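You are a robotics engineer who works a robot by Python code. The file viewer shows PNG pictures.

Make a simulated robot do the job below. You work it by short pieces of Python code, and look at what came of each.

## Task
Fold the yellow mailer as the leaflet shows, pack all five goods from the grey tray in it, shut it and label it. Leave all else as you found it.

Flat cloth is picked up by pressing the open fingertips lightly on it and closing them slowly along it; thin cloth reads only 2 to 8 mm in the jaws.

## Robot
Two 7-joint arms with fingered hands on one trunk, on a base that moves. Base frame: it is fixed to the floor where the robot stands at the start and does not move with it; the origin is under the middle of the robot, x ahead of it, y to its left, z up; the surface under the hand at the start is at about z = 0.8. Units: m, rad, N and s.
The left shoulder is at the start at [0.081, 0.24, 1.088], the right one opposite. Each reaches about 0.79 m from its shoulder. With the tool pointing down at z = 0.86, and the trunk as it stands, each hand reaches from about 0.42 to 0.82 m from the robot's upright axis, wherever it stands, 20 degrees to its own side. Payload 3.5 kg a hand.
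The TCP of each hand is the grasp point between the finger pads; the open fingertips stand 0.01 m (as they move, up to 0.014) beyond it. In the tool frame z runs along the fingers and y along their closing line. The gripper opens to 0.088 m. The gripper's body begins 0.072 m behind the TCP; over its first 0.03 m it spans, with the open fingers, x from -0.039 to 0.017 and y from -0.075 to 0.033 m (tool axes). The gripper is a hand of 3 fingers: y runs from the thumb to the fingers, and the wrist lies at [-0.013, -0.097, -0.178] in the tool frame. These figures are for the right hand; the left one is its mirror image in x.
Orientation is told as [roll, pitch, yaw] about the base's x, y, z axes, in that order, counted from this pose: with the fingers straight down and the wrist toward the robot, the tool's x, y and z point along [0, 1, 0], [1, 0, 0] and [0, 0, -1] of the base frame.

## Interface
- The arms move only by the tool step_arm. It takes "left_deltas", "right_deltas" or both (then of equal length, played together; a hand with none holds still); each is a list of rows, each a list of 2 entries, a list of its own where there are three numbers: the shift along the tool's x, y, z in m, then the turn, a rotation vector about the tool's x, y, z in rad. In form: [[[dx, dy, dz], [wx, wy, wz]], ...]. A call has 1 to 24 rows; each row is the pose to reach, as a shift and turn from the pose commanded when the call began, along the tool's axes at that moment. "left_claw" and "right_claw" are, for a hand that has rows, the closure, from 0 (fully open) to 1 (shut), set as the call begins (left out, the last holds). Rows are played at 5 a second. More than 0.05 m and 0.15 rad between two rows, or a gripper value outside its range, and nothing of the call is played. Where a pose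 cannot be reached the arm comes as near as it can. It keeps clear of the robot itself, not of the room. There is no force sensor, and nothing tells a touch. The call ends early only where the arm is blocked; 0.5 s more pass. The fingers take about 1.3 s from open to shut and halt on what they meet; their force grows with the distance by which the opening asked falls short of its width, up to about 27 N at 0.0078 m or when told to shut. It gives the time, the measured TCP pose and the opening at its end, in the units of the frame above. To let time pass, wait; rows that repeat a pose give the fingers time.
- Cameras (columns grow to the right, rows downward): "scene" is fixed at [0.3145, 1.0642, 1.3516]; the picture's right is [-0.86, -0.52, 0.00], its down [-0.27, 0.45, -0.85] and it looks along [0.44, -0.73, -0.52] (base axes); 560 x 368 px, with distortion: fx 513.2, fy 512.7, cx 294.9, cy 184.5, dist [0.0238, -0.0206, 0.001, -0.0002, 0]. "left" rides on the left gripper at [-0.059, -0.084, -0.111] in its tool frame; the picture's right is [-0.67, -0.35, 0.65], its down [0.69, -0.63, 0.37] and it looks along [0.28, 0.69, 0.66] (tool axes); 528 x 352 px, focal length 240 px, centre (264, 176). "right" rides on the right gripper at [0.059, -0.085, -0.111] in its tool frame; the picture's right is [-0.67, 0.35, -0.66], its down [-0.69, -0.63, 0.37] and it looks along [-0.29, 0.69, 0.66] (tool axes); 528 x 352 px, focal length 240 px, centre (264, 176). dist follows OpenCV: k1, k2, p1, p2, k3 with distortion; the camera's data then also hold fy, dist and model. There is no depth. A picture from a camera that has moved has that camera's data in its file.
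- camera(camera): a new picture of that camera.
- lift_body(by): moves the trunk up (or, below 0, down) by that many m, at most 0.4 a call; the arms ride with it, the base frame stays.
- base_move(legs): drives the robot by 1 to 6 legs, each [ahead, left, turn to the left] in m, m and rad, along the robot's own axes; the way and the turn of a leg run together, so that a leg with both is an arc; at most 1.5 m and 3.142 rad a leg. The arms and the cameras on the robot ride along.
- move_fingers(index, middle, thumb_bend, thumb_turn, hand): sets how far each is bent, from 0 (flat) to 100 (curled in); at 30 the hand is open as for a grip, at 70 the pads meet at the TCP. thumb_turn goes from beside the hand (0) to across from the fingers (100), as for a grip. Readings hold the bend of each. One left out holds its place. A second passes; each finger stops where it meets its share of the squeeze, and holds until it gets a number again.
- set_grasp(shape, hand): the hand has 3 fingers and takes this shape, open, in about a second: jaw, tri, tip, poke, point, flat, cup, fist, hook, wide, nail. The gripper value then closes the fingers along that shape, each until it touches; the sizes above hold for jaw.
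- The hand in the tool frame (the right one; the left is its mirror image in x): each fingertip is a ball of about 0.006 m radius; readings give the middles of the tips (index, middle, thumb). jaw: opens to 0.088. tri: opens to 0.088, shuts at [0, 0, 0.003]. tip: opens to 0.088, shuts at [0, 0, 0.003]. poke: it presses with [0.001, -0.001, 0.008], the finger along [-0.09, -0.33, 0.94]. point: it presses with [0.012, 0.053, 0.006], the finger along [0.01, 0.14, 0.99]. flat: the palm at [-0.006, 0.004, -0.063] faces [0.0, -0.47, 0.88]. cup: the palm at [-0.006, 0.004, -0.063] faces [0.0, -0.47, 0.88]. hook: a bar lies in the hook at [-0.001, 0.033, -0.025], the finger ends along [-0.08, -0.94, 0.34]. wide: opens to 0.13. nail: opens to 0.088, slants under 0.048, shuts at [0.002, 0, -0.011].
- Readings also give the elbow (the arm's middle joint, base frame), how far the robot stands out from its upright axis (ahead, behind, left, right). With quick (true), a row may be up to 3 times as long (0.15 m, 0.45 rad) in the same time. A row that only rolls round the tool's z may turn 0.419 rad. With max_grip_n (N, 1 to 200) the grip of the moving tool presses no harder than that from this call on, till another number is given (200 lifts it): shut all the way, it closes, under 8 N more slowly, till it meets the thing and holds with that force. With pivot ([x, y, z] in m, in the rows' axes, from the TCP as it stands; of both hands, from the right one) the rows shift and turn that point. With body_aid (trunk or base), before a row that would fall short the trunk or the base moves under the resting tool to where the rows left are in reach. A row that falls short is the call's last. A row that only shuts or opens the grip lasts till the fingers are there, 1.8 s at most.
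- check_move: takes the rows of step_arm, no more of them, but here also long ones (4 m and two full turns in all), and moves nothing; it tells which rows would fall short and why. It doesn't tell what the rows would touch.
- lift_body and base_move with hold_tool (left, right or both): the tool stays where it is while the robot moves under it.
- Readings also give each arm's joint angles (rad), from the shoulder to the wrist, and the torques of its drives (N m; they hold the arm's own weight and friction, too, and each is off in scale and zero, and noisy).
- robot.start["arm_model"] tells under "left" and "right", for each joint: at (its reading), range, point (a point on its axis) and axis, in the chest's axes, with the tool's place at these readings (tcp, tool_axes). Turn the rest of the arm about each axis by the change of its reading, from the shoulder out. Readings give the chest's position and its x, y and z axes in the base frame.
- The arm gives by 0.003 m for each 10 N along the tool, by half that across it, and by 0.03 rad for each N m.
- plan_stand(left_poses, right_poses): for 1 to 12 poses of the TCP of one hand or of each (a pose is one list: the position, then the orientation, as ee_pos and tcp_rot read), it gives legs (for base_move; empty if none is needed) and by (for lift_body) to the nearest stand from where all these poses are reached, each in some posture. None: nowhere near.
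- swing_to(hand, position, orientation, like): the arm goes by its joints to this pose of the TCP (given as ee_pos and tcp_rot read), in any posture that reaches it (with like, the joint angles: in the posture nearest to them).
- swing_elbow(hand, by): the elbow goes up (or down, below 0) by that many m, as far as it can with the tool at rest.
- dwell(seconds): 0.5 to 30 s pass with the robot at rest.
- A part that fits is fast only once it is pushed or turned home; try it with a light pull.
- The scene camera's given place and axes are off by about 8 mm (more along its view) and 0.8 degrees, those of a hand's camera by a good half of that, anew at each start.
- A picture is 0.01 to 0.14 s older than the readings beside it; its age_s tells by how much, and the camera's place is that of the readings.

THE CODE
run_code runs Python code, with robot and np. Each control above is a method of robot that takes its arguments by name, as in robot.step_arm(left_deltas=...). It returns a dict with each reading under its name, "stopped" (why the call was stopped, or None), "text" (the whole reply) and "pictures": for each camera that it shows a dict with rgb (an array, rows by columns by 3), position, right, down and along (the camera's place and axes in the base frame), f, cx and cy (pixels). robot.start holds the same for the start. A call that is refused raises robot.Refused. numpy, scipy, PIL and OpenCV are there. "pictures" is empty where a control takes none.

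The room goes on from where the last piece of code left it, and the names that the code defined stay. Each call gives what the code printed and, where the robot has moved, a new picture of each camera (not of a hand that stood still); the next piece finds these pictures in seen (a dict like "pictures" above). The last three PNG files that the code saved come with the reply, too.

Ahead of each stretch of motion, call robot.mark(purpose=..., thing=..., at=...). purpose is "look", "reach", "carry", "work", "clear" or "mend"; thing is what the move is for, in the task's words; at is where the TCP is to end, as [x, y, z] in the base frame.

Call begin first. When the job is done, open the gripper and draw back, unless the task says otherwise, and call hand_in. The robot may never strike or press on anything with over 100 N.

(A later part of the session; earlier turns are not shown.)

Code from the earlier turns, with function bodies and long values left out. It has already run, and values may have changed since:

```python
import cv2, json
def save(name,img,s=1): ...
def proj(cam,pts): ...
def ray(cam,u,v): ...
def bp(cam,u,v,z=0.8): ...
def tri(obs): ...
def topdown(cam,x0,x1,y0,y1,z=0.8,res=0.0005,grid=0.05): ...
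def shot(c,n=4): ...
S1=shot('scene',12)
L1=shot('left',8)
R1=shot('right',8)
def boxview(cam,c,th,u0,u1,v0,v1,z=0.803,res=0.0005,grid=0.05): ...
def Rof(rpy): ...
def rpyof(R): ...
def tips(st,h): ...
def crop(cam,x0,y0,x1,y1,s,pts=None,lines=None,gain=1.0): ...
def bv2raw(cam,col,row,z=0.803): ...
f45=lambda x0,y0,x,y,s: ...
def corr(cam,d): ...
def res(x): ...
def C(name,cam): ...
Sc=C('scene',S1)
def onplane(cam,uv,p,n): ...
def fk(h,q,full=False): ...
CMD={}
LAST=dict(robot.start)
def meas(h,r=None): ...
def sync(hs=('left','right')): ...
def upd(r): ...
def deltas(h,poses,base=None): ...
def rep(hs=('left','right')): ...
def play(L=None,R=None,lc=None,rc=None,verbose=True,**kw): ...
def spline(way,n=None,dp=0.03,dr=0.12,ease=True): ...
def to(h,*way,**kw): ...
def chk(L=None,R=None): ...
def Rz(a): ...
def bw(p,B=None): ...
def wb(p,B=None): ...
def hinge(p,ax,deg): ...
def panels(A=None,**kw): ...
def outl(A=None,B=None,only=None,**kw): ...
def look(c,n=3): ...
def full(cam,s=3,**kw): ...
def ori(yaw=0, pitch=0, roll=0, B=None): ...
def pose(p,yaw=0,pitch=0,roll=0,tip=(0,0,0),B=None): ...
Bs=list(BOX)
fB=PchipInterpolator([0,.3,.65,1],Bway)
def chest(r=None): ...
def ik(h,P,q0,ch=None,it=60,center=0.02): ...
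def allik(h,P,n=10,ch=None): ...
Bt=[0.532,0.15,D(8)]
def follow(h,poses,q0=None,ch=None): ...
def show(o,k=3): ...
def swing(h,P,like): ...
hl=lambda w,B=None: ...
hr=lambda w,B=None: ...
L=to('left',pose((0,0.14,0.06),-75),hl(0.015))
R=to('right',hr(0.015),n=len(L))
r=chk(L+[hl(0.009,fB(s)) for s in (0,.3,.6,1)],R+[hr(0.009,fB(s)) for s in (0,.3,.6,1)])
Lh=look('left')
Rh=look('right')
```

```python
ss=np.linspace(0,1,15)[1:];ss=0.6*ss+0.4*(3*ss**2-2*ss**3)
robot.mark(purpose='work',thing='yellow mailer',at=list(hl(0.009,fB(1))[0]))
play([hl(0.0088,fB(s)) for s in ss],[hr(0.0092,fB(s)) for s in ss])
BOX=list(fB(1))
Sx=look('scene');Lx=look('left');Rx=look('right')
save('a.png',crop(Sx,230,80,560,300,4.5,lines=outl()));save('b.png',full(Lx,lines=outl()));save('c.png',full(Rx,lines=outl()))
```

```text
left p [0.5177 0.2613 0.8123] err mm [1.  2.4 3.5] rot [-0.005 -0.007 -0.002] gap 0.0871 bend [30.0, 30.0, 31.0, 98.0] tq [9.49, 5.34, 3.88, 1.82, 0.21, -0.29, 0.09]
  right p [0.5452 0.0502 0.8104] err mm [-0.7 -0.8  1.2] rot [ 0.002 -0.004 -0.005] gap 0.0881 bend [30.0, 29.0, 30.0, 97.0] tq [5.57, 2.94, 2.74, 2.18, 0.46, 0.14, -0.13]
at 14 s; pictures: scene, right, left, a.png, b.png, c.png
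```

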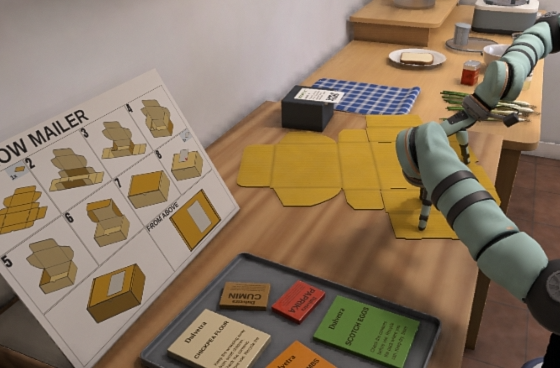

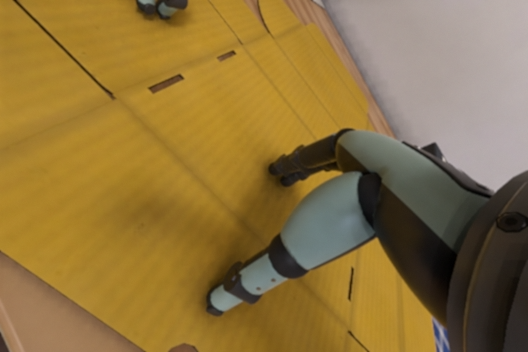

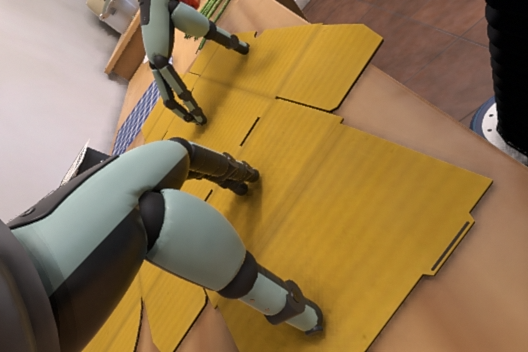

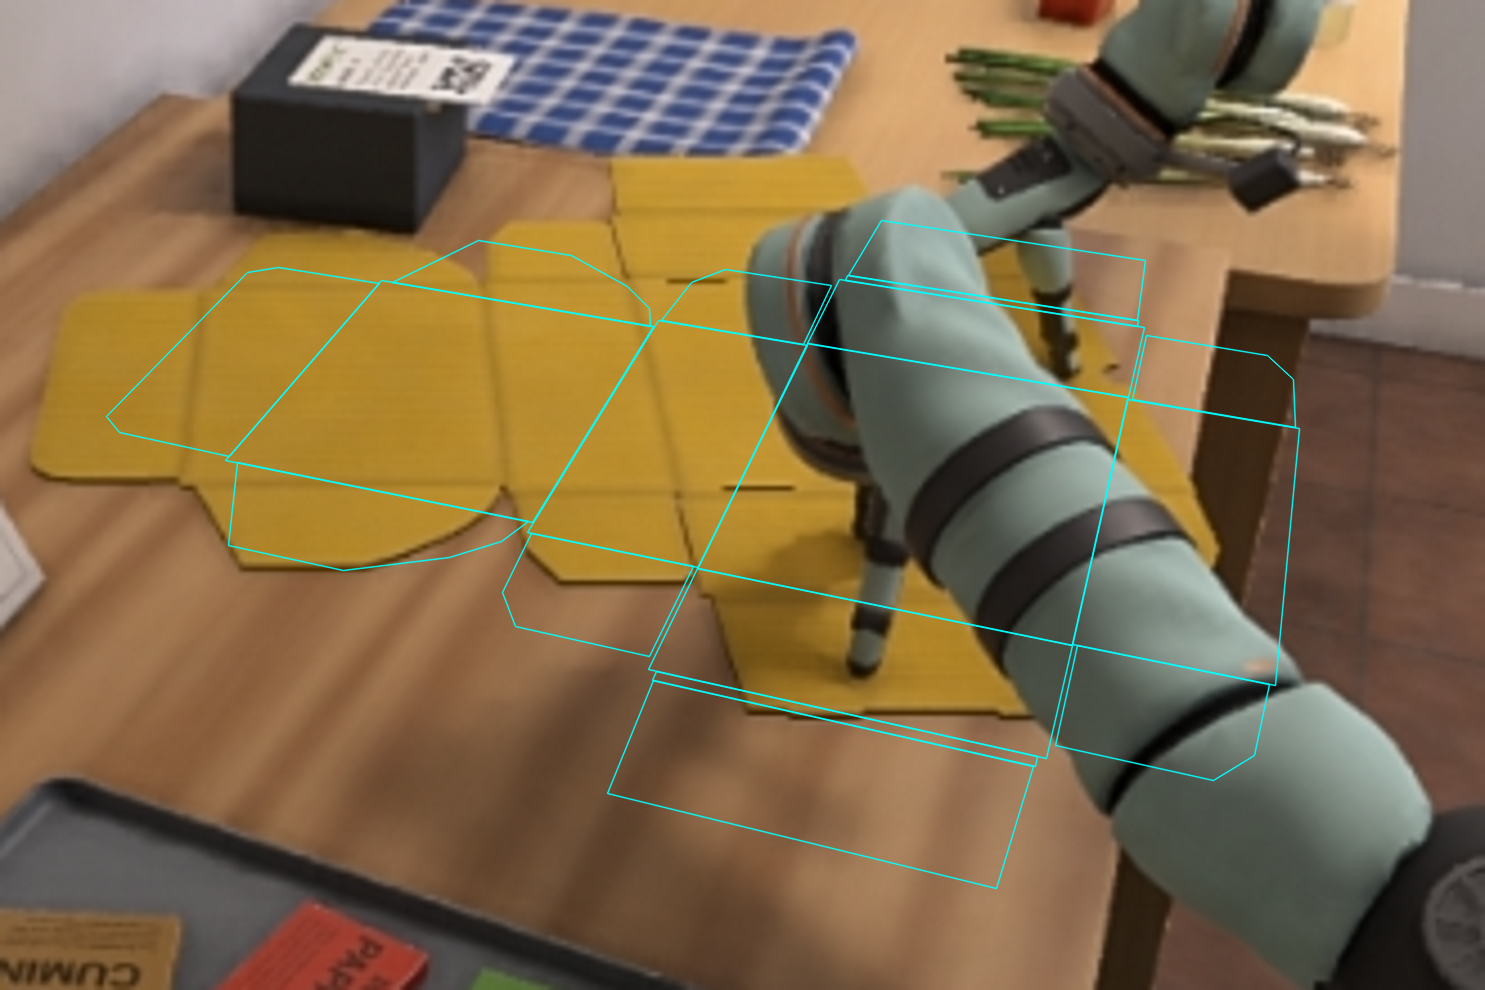

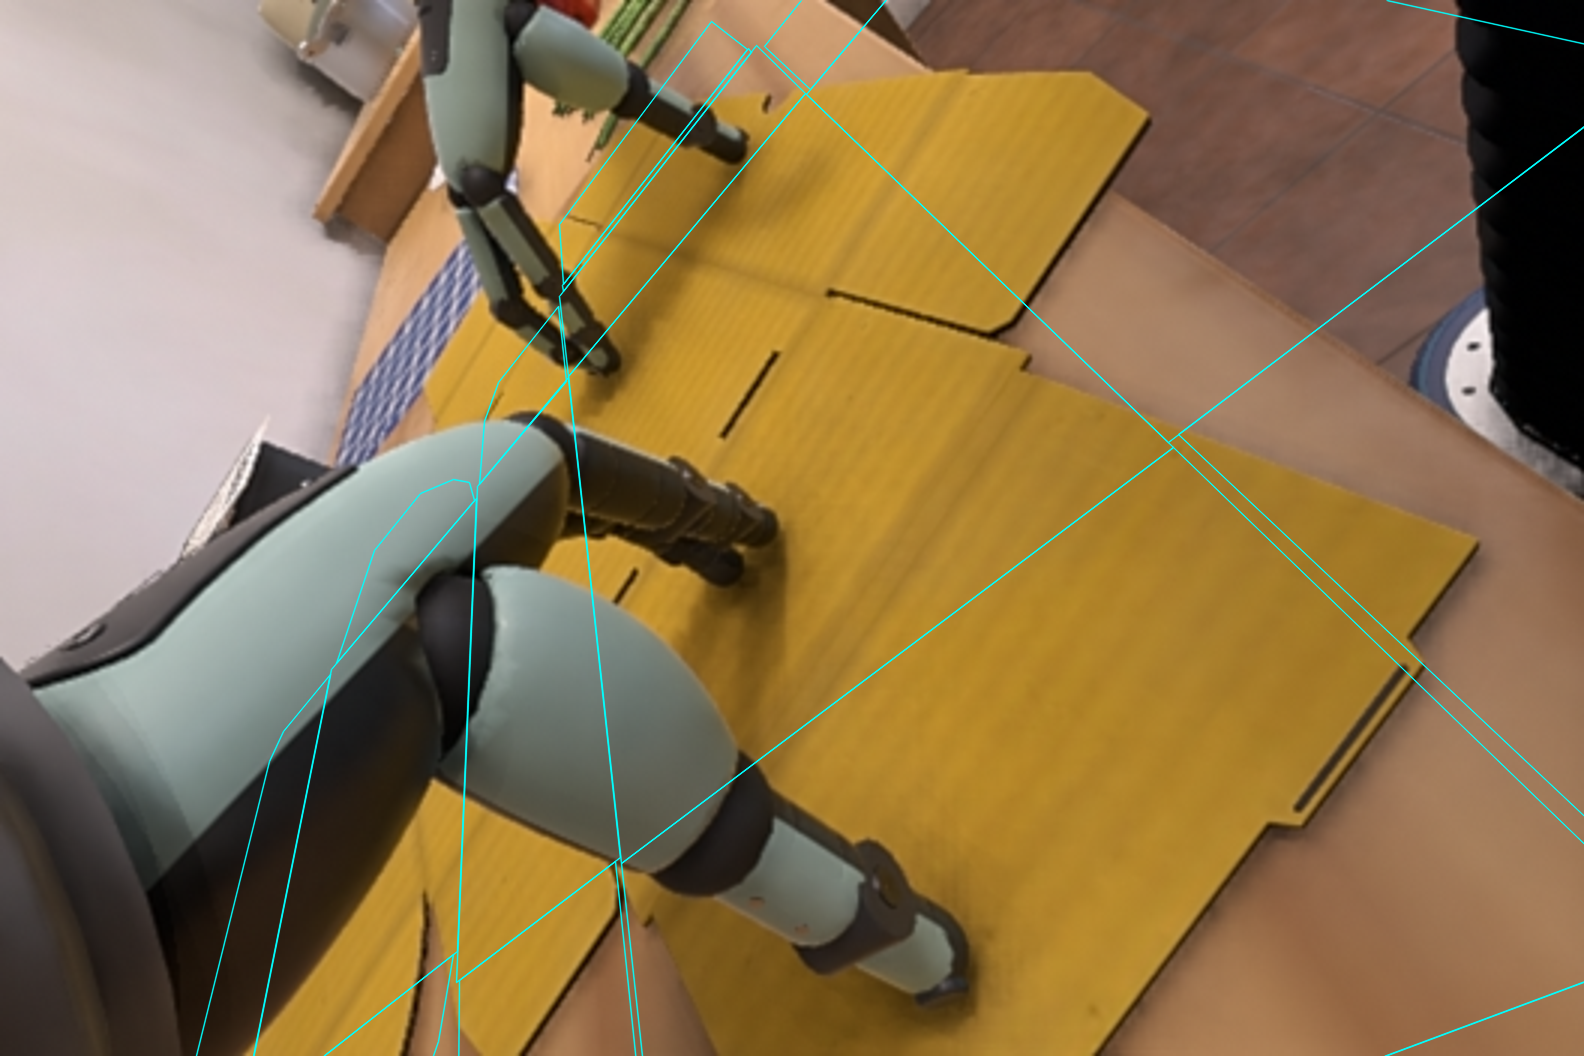

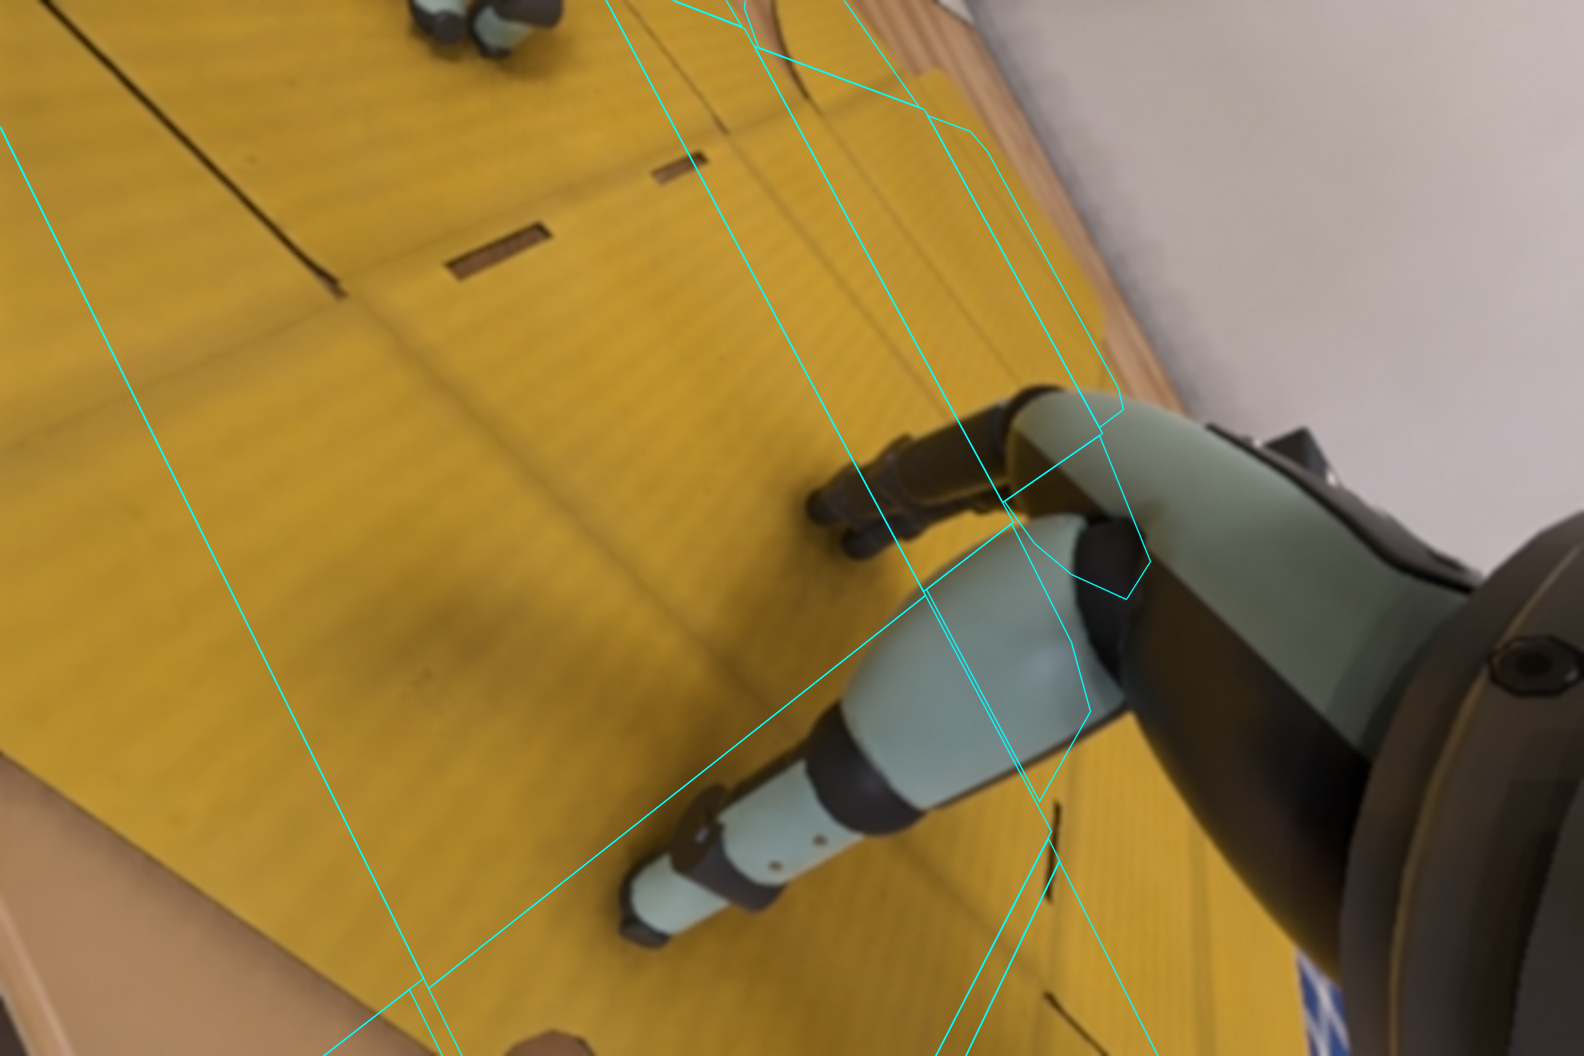

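```python
BOX=list(Bs)
def shift(c1,c2,x0,y0,x1,y1):
    g=lambda c:cv2.cvtColor(c['rgb'][y0:y1,x0:x1],cv2.COLOR_RGB2LAB)[...,2].astype(np.float32)
    W=np.eye(2,3,dtype=np.float32);cc,W=cv2.findTransformECC(g(c1),g(c2),W,cv2.MOTION_TRANSLATION);return W[:,2]
Sx=look('scene',10)
print(shift(S1,Sx,232,135,330,215),shift(S1,Sx,335,108,400,140),shift(S1,Sx,330,190,410,245),'ref',shift(S1,Sx,240,270,400,340))
for z in (0.05,0.1,0.15,0.2): print('wheel',z,bp(Lx,471,123,z),bp(Lx,490,122,z),bp(S1,546,358,z))
print('nb corner',bp(Sc,537,141),bp(Sc,544,60),'leg top',bp(Sc,503,150,.77),bp(Sc,520,152,.77))
save('a.png',crop(Lx,300,0,528,352,4,lines=outl(),gain=1.3))
save('b.png',crop(Rx,100,0,230,60,12,gain=1.6))
save('c.png',crop(Sc,440,100,560,368,4.5,gain=1.8))
```

```text
[-0.4585  0.2021] [-1.2294 -0.1751] [0.3281 0.4292] ref [ 0.0459 -0.1367]
wheel 0.05 [ 0.2096 -0.1679  0.05  ] [ 0.1757 -0.139   0.05  ] [ 0.2077 -0.2726  0.05  ]
wheel 0.1 [ 0.2229 -0.1395  0.1   ] [ 0.1909 -0.1123  0.1   ] [ 0.2118 -0.2213  0.1   ]
wheel 0.15 [ 0.2361 -0.1111  0.15  ] [ 0.206  -0.0855  0.15  ] [ 0.2159 -0.1699  0.15  ]
wheel 0.2 [ 0.2493 -0.0827  0.2   ] [ 0.2212 -0.0588  0.2   ] [ 0.22   -0.1186  0.2   ]
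nb corner [ 0.3881 -0.1769  0.8   ] [ 0.4713 -0.8546  0.8   ] leg top [ 0.4553 -0.1526  0.77  ] [ 0.4176 -0.1614  0.77  ]
at 14 s; pictures: a.png, b.png, c.png
```

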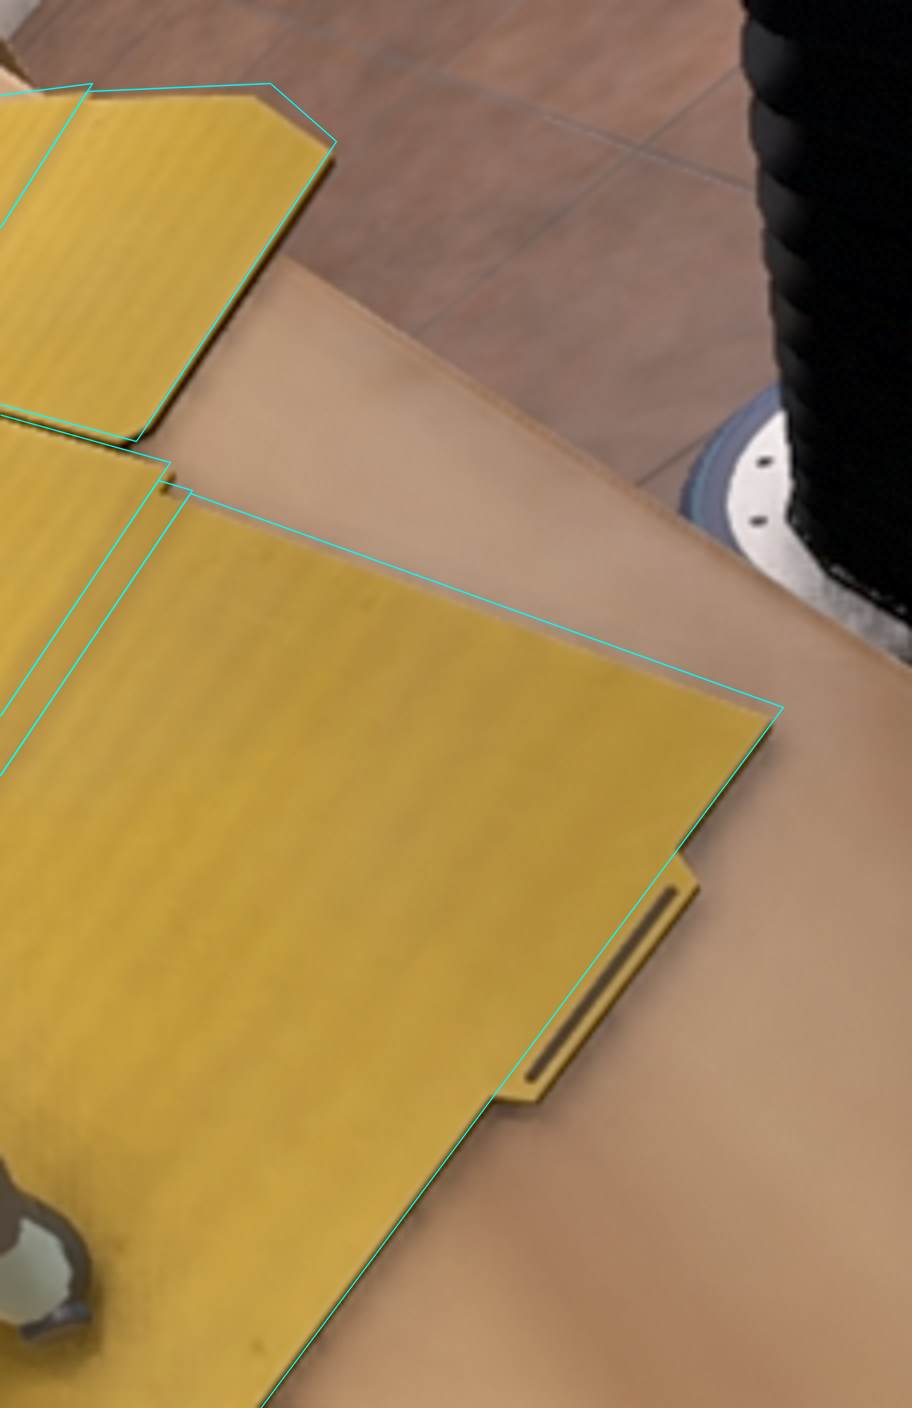

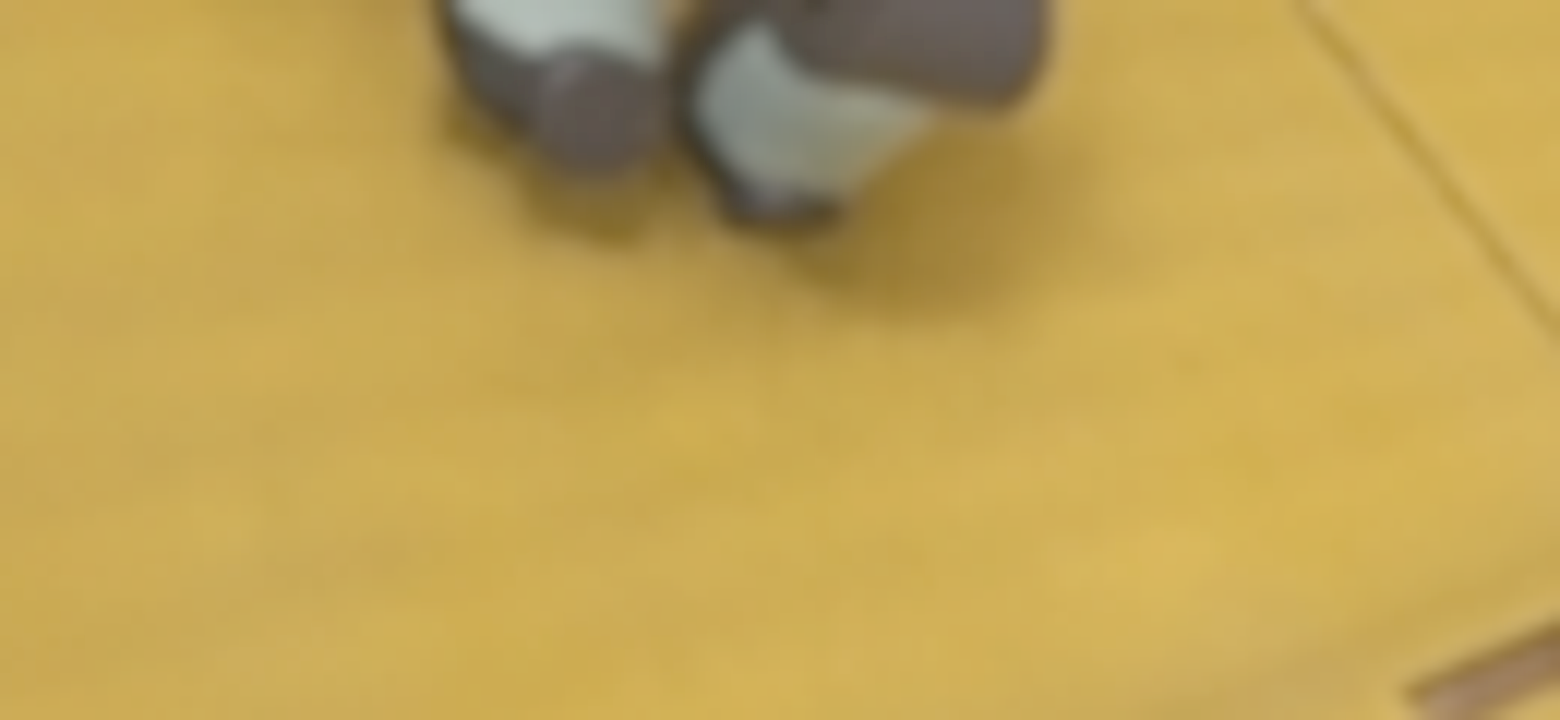

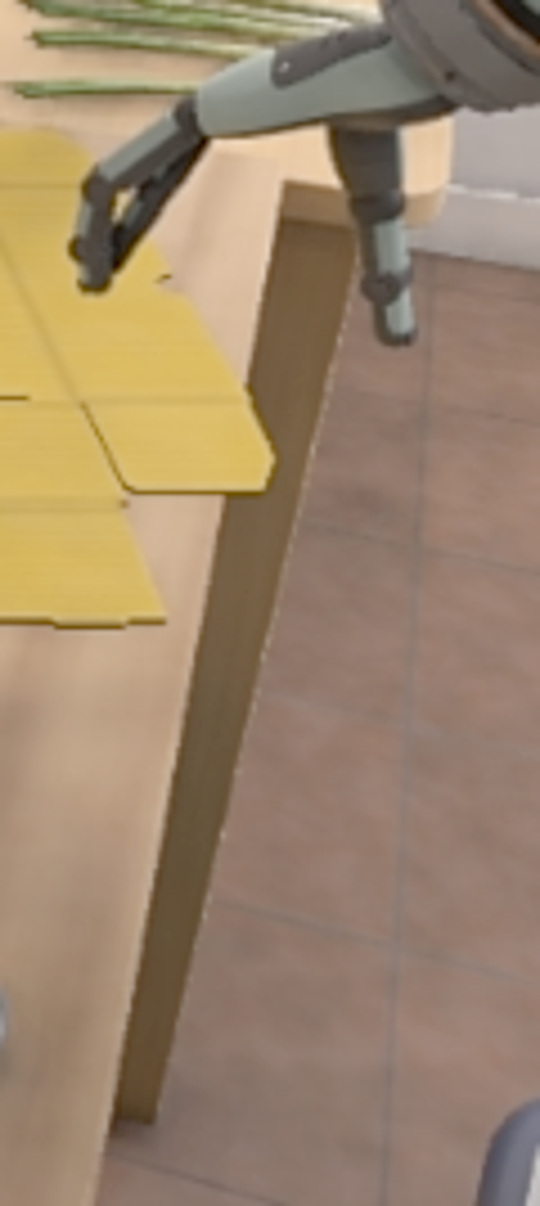

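```python
robot.mark(purpose='reach',thing='front wall of the mailer',at=list(bw((-0.16,0,0.01))))
holdL=lambda w,u=0.005,v=0.10:pose((u,v,w),-90,1)
pl=wb(CMD['left'][0])
L=to('left',pose((pl[0],pl[1]-0.02,0.02),-102,1),holdL(0.02,v=0.115),holdL(0.0088),dp=0.025)
R=to('right',pose((-0.085,0.0,0.04),0,5),pose((-0.15,-0.01,0.04),0,10),n=len(L))
r=chk(L,R)
if 'every row is in reach' in r:
    play(L,R)
    r=upd(robot.set_grasp(shape='nail',hand='right'));print(LAST['right_fingertips'],LAST['right_bend'],LAST['right_finger_gap'])
    play(R=[CMD['right']],rc=0.65);print(LAST['right_fingertips'],LAST['right_bend'],LAST['right_finger_gap'])
    Sx=look('scene');Lx=look('left');Rx=look('right')
    save('a.png',full(Lx,pts=tips(LAST,'right'),lines=outl(),gain=1.4));save('b.png',full(Rx,pts=tips(LAST,'right'),lines=outl(),gain=1.4))
```

```text
every row is in reach
left fingertips at the last pose, as now bent (base frame): [[0.588, 0.126, 0.808], [0.601, 0.132, 0.806], [0.543, 0.216, 0.808]]
right fingertips at the last pose, as now bent (base frame): [[0.527, 0.027, 0.846], [0.536, 0.016, 0.846], [0.445, -0.025, 0.83]]
  left p [0.5677 0.1709 0.8117] err mm [-0.1 -0.2  2.9] rot [ 0.001 -0.004  0.002] gap 0.0859 bend [30.0, 30.0, 9.0, 98.0] tq [11.37, 3.34, 5.2, 2.51, -0.14, 0.19, 0.08]
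  right p [ 0.4885 -0.0029  0.8406] err mm [ 1.  -1.7  0.6] rot [ 0.002  0.002 -0.004] gap 0.088 bend [30.0, 30.0, 30.0, 97.0] tq [4.85, 3.43, 3.4, 2.71, -0.09, 0.01, -0.11]
[[-0.0005, 0.0465, 0.0017], [-0.007, -0.0031, -0.0377], [-0.0003, -0.0499, 0.0005]] [31.0, 92.0, 33.0, 97.0] 0.0861
  right p [ 0.4887 -0.0027  0.8406] err mm [ 1.2 -1.5  0.6] rot [ 0.001  0.004 -0.004] gap 0.0318 bend [66.0, 93.0, 46.0, 100.0] tq [4.45, 3.52, 3.33, 2.67, -0.18, 0.1, -0.13]
[[0.0001, 0.0212, -0.011], [-0.0071, -0.0027, -0.0398], [0.0018, -0.0225, -0.0125]] [66.0, 93.0, 46.0, 100.0] 0.0318
at 19 s; pictures: scene, right, left, a.png, b.png
```

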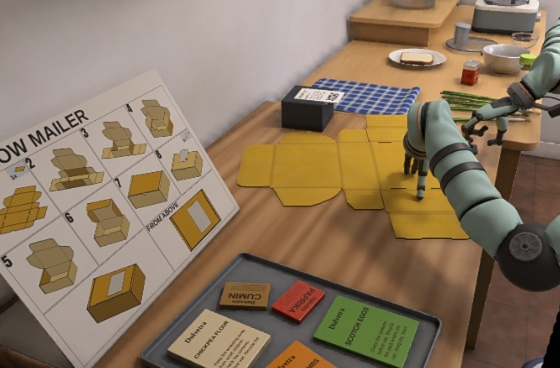

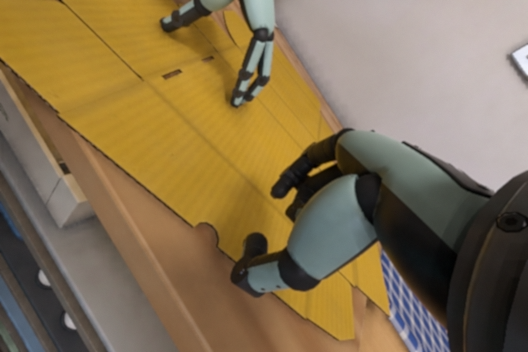

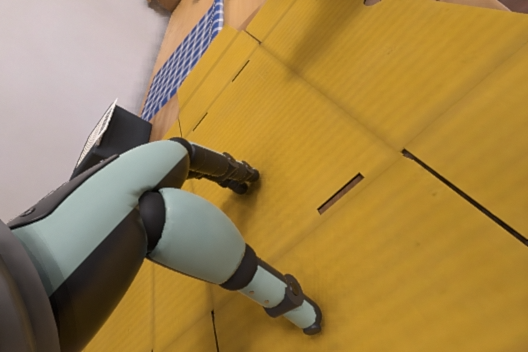

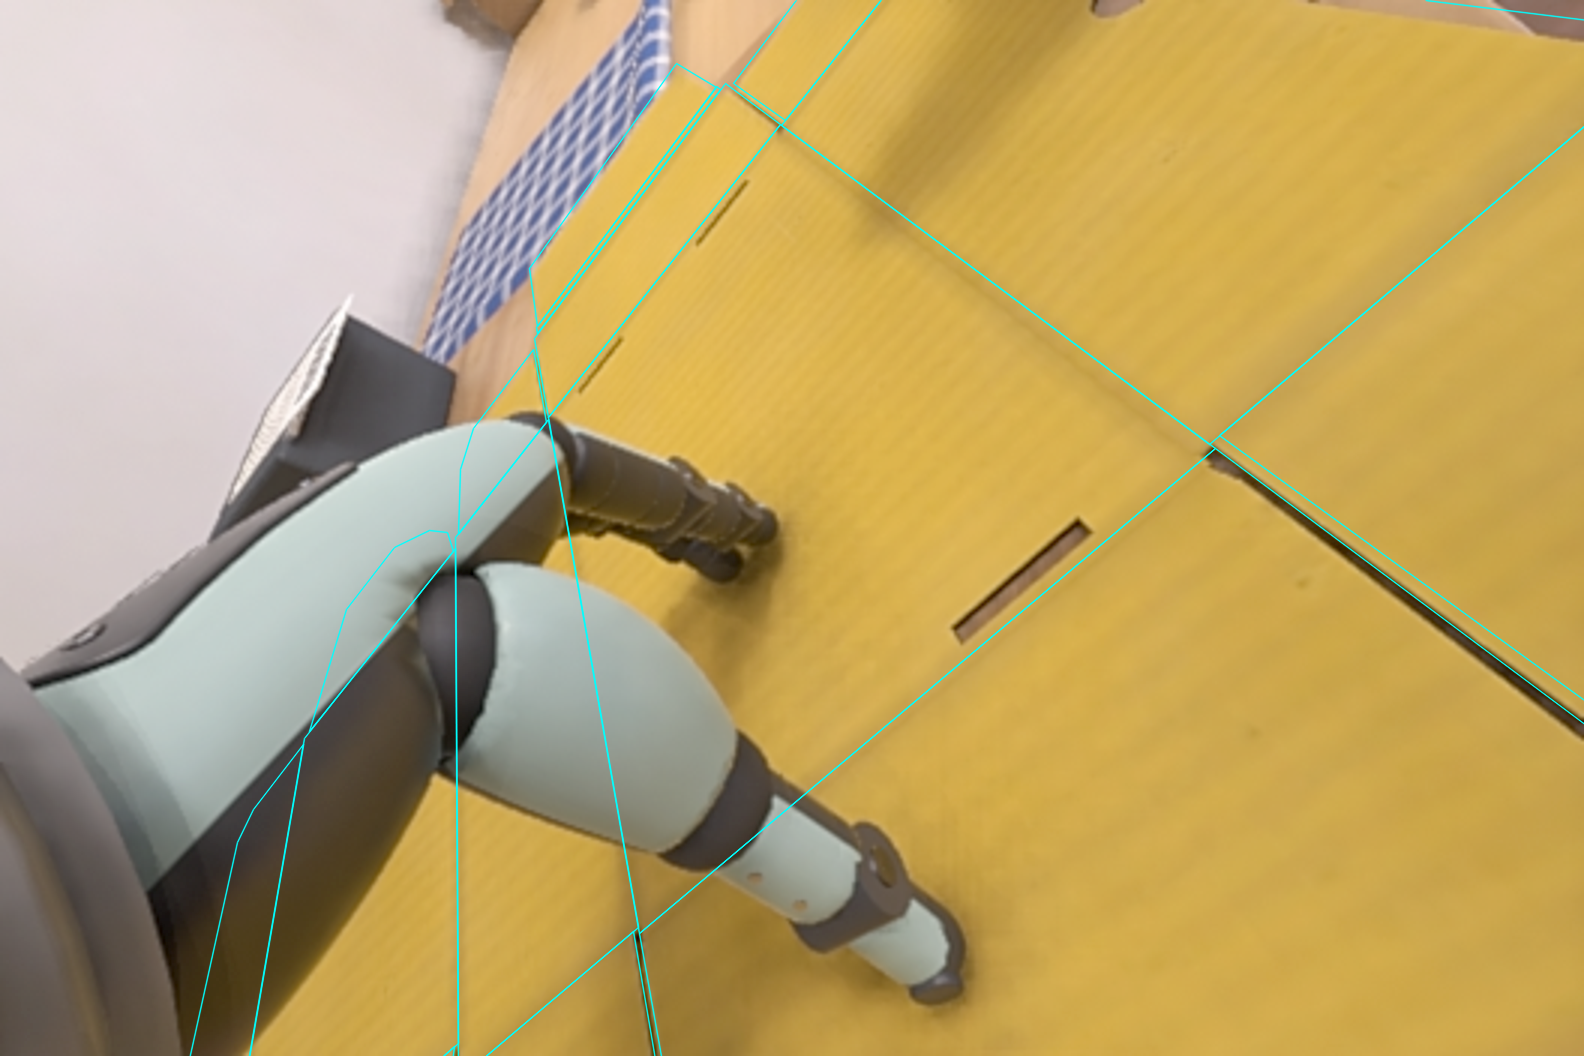

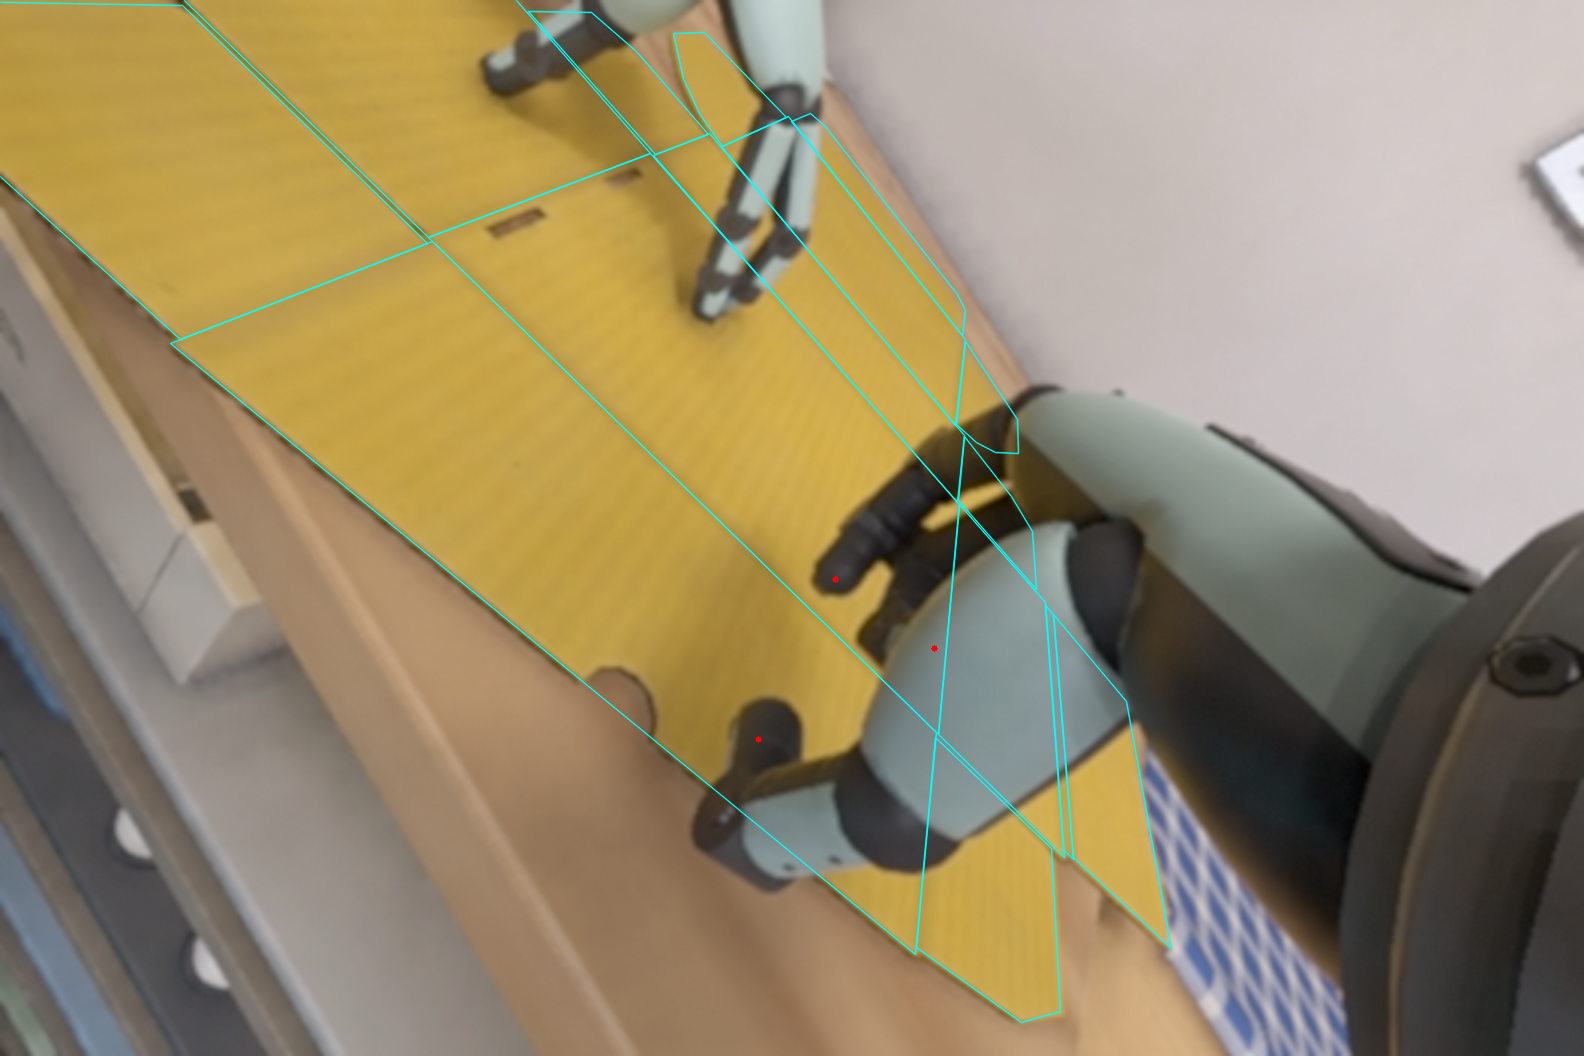

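```python
Sx=look('scene',8)
save('a.png',np.hstack([crop(Sx,455,85,535,160,10,gain=1.4),crop(Rx,215,215,290,290,10,gain=2)]))
p,R=meas('right')
for n,uv in dict(ip=(722/3,820/3),tip=(765/3,728/3),mcp=(885/3,815/3)).items():
    for xx in (0.002,0.008): print(n,xx,(onplane(Rx,uv,p+R[:,0]*xx,R[:,0])-p)@R)
for uv in ((300/3,447/3),(520/3,632/3),(800/3,868/3),(560/3,665/3),(660/3,742/3)): print(wb(bp(Rx,*uv,0.801)))
```

```text
ip 0.002 [ 0.002  -0.0386 -0.0136]
ip 0.008 [ 0.008  -0.0435 -0.0242]
tip 0.002 [ 0.002  -0.0208 -0.0139]
tip 0.008 [ 0.008  -0.0275 -0.0244]
mcp 0.002 [ 0.002  -0.0417 -0.05  ]
mcp 0.008 [ 0.008  -0.0462 -0.0568]
[-0.1526  0.0834  0.001 ]
[-0.1534  0.0268  0.001 ]
[-0.1549 -0.0657  0.001 ]
[-0.1535  0.0153  0.001 ]
[-0.1524 -0.0152  0.001 ]
at 19 s; pictures: a.png
```

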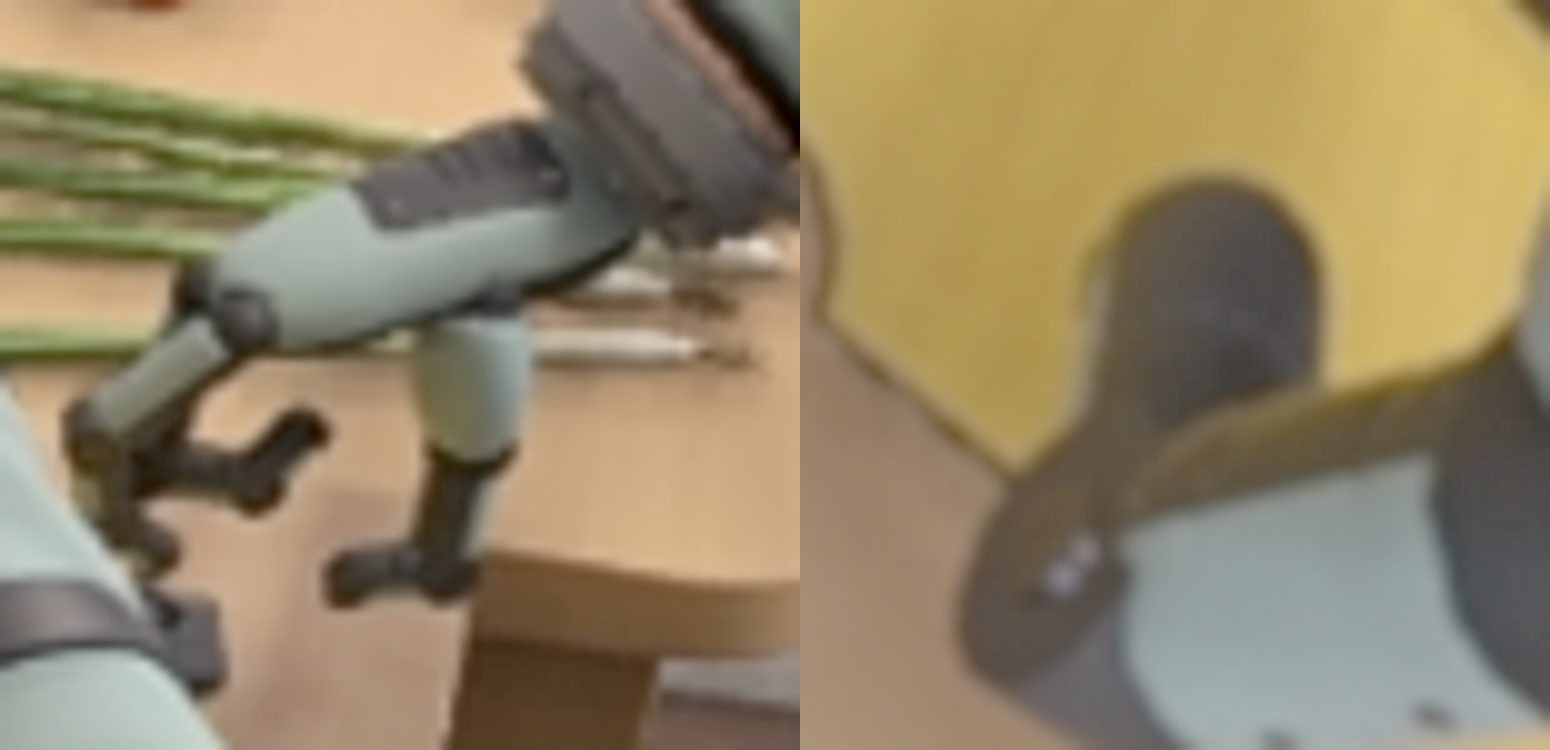

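```python
Rx8=look('right',10)
row1=np.hstack([crop(L1,290,300,330,340,12,gain=2),crop(R1,200,283,240,323,12,gain=2),crop(Lh,218,30,258,70,12,gain=2)])
row2=np.hstack([crop(Rx8,152,2,192,42,12,gain=2),crop(Rx8,222,75,262,115,12,gain=2),crop(Rx8,262,165,302,205,12,gain=2.2)])
row3=np.hstack([crop(Lh,175,95,215,135,12,gain=2),crop(Rh,132,0,172,40,12,gain=2),crop(Rx8,228,225,278,275,9.6,gain=2.2)])
save('a.png',np.vstack([row1,row2,row3]))
```

```text
at 19 s; pictures: a.png
```

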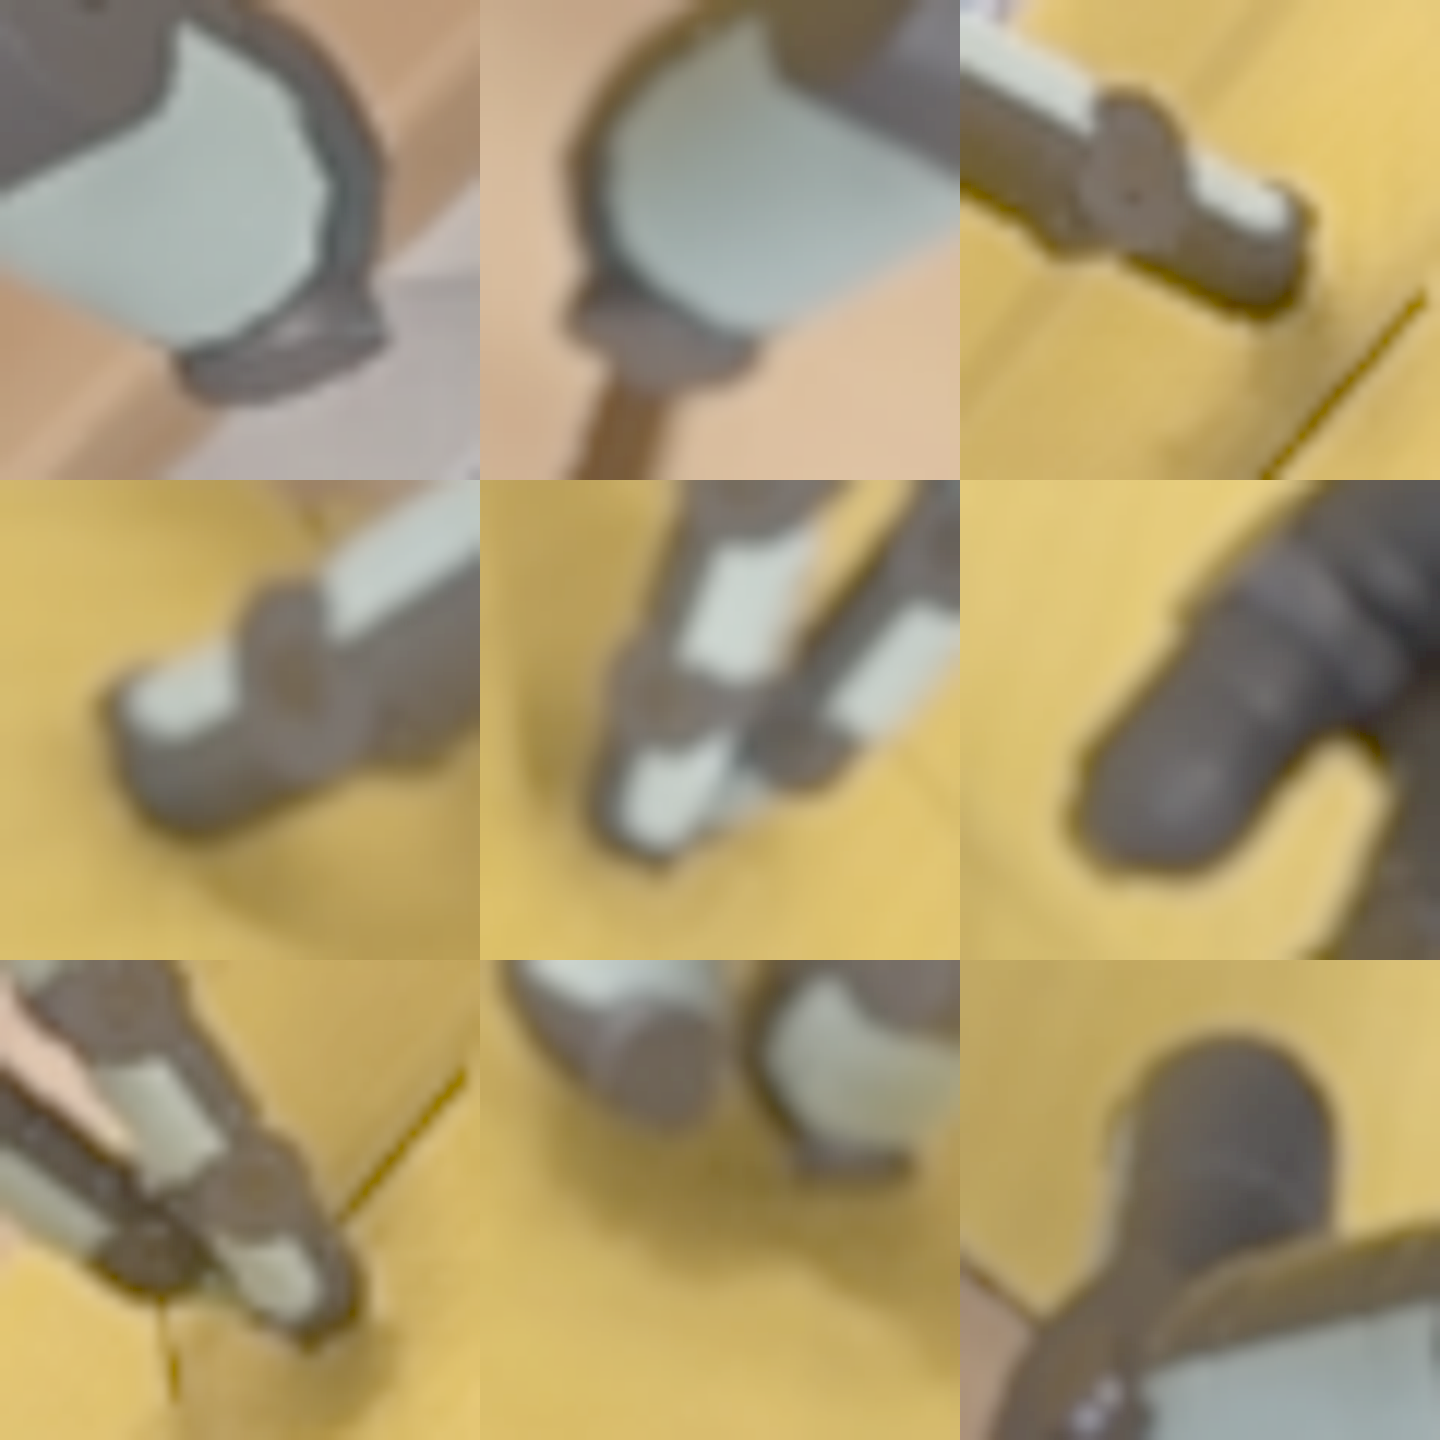

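```python
r=upd(robot.move_fingers(index=95,hand='right'));print(LAST['right_fingertips'],LAST['right_bend'])
TT={'right':np.array(LAST['right_fingertips'][2])}
CMD['right']=(CMD['right'][0]+np.array([0.0008,-0.0012,0.0003]),CMD['right'][1])
fw=lambda u,w,pitch=-5,v=-0.03:pose((u,v,w),0,pitch,tip=TT['right'])
R=to('right',fw(-0.168,0.012),fw(-0.166,0.005),dp=0.012)
chk(R=R)
play(R=R);print(wb(tips(LAST,'right')))
Ra=look('right')
robot.mark(purpose='work',thing='front wall of the mailer',at=list(fw(-0.154,0.005)[0]))
play(R=[fw(-0.162,0.005),fw(-0.158,0.005),fw(-0.154,0.005)]);print(wb(tips(LAST,'right')),LAST['right_fingertips'])
Rb=look('right')
save('a.png',np.hstack([crop(c,170,170,330,330,5,gain=1.5,lines=outl(only=['front'])) for c in (Ra,Rb)]))
```

```text
[[0.004, -0.0089, -0.0336], [-0.0071, -0.0027, -0.0398], [0.0013, -0.0223, -0.0123]] [90.0, 93.0, 46.0, 100.0]
every row is in reach
right fingertips at the last pose, as now bent (base frame): [[0.494, -0.015, 0.825], [0.506, -0.022, 0.831], [0.482, -0.026, 0.804]]
  right p [ 0.5018 -0.0157  0.793 ] err mm [-0.7  1.4  2.2] rot [ 0.003  0.    -0.005] gap 0.0164 bend [95.0, 93.0, 46.0, 100.0] tq [4.41, 3.4, 2.87, 1.5, 0.01, 0.02, -0.15]
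[[-0.1522 -0.0257  0.0347]
 [-0.144  -0.0369  0.0329]
 [-0.1659 -0.0284  0.0072]]
  right p [ 0.5101 -0.0107  0.792 ] err mm [-2.8  0.5  1.2] rot [ 0.004  0.002 -0.004] gap 0.0167 bend [95.0, 93.0, 44.0, 100.0] tq [5.35, 2.74, 3.33, 0.38, -0.25, 0.15, -0.09]
[[-0.1424 -0.0255  0.0337]
 [-0.1343 -0.0367  0.0319]
 [-0.1562 -0.0282  0.0062]] [[0.0041, -0.011, -0.0409], [-0.0071, -0.0027, -0.0398], [0.0013, -0.0223, -0.0123]]
at 23 s; pictures: scene, right, a.png
```

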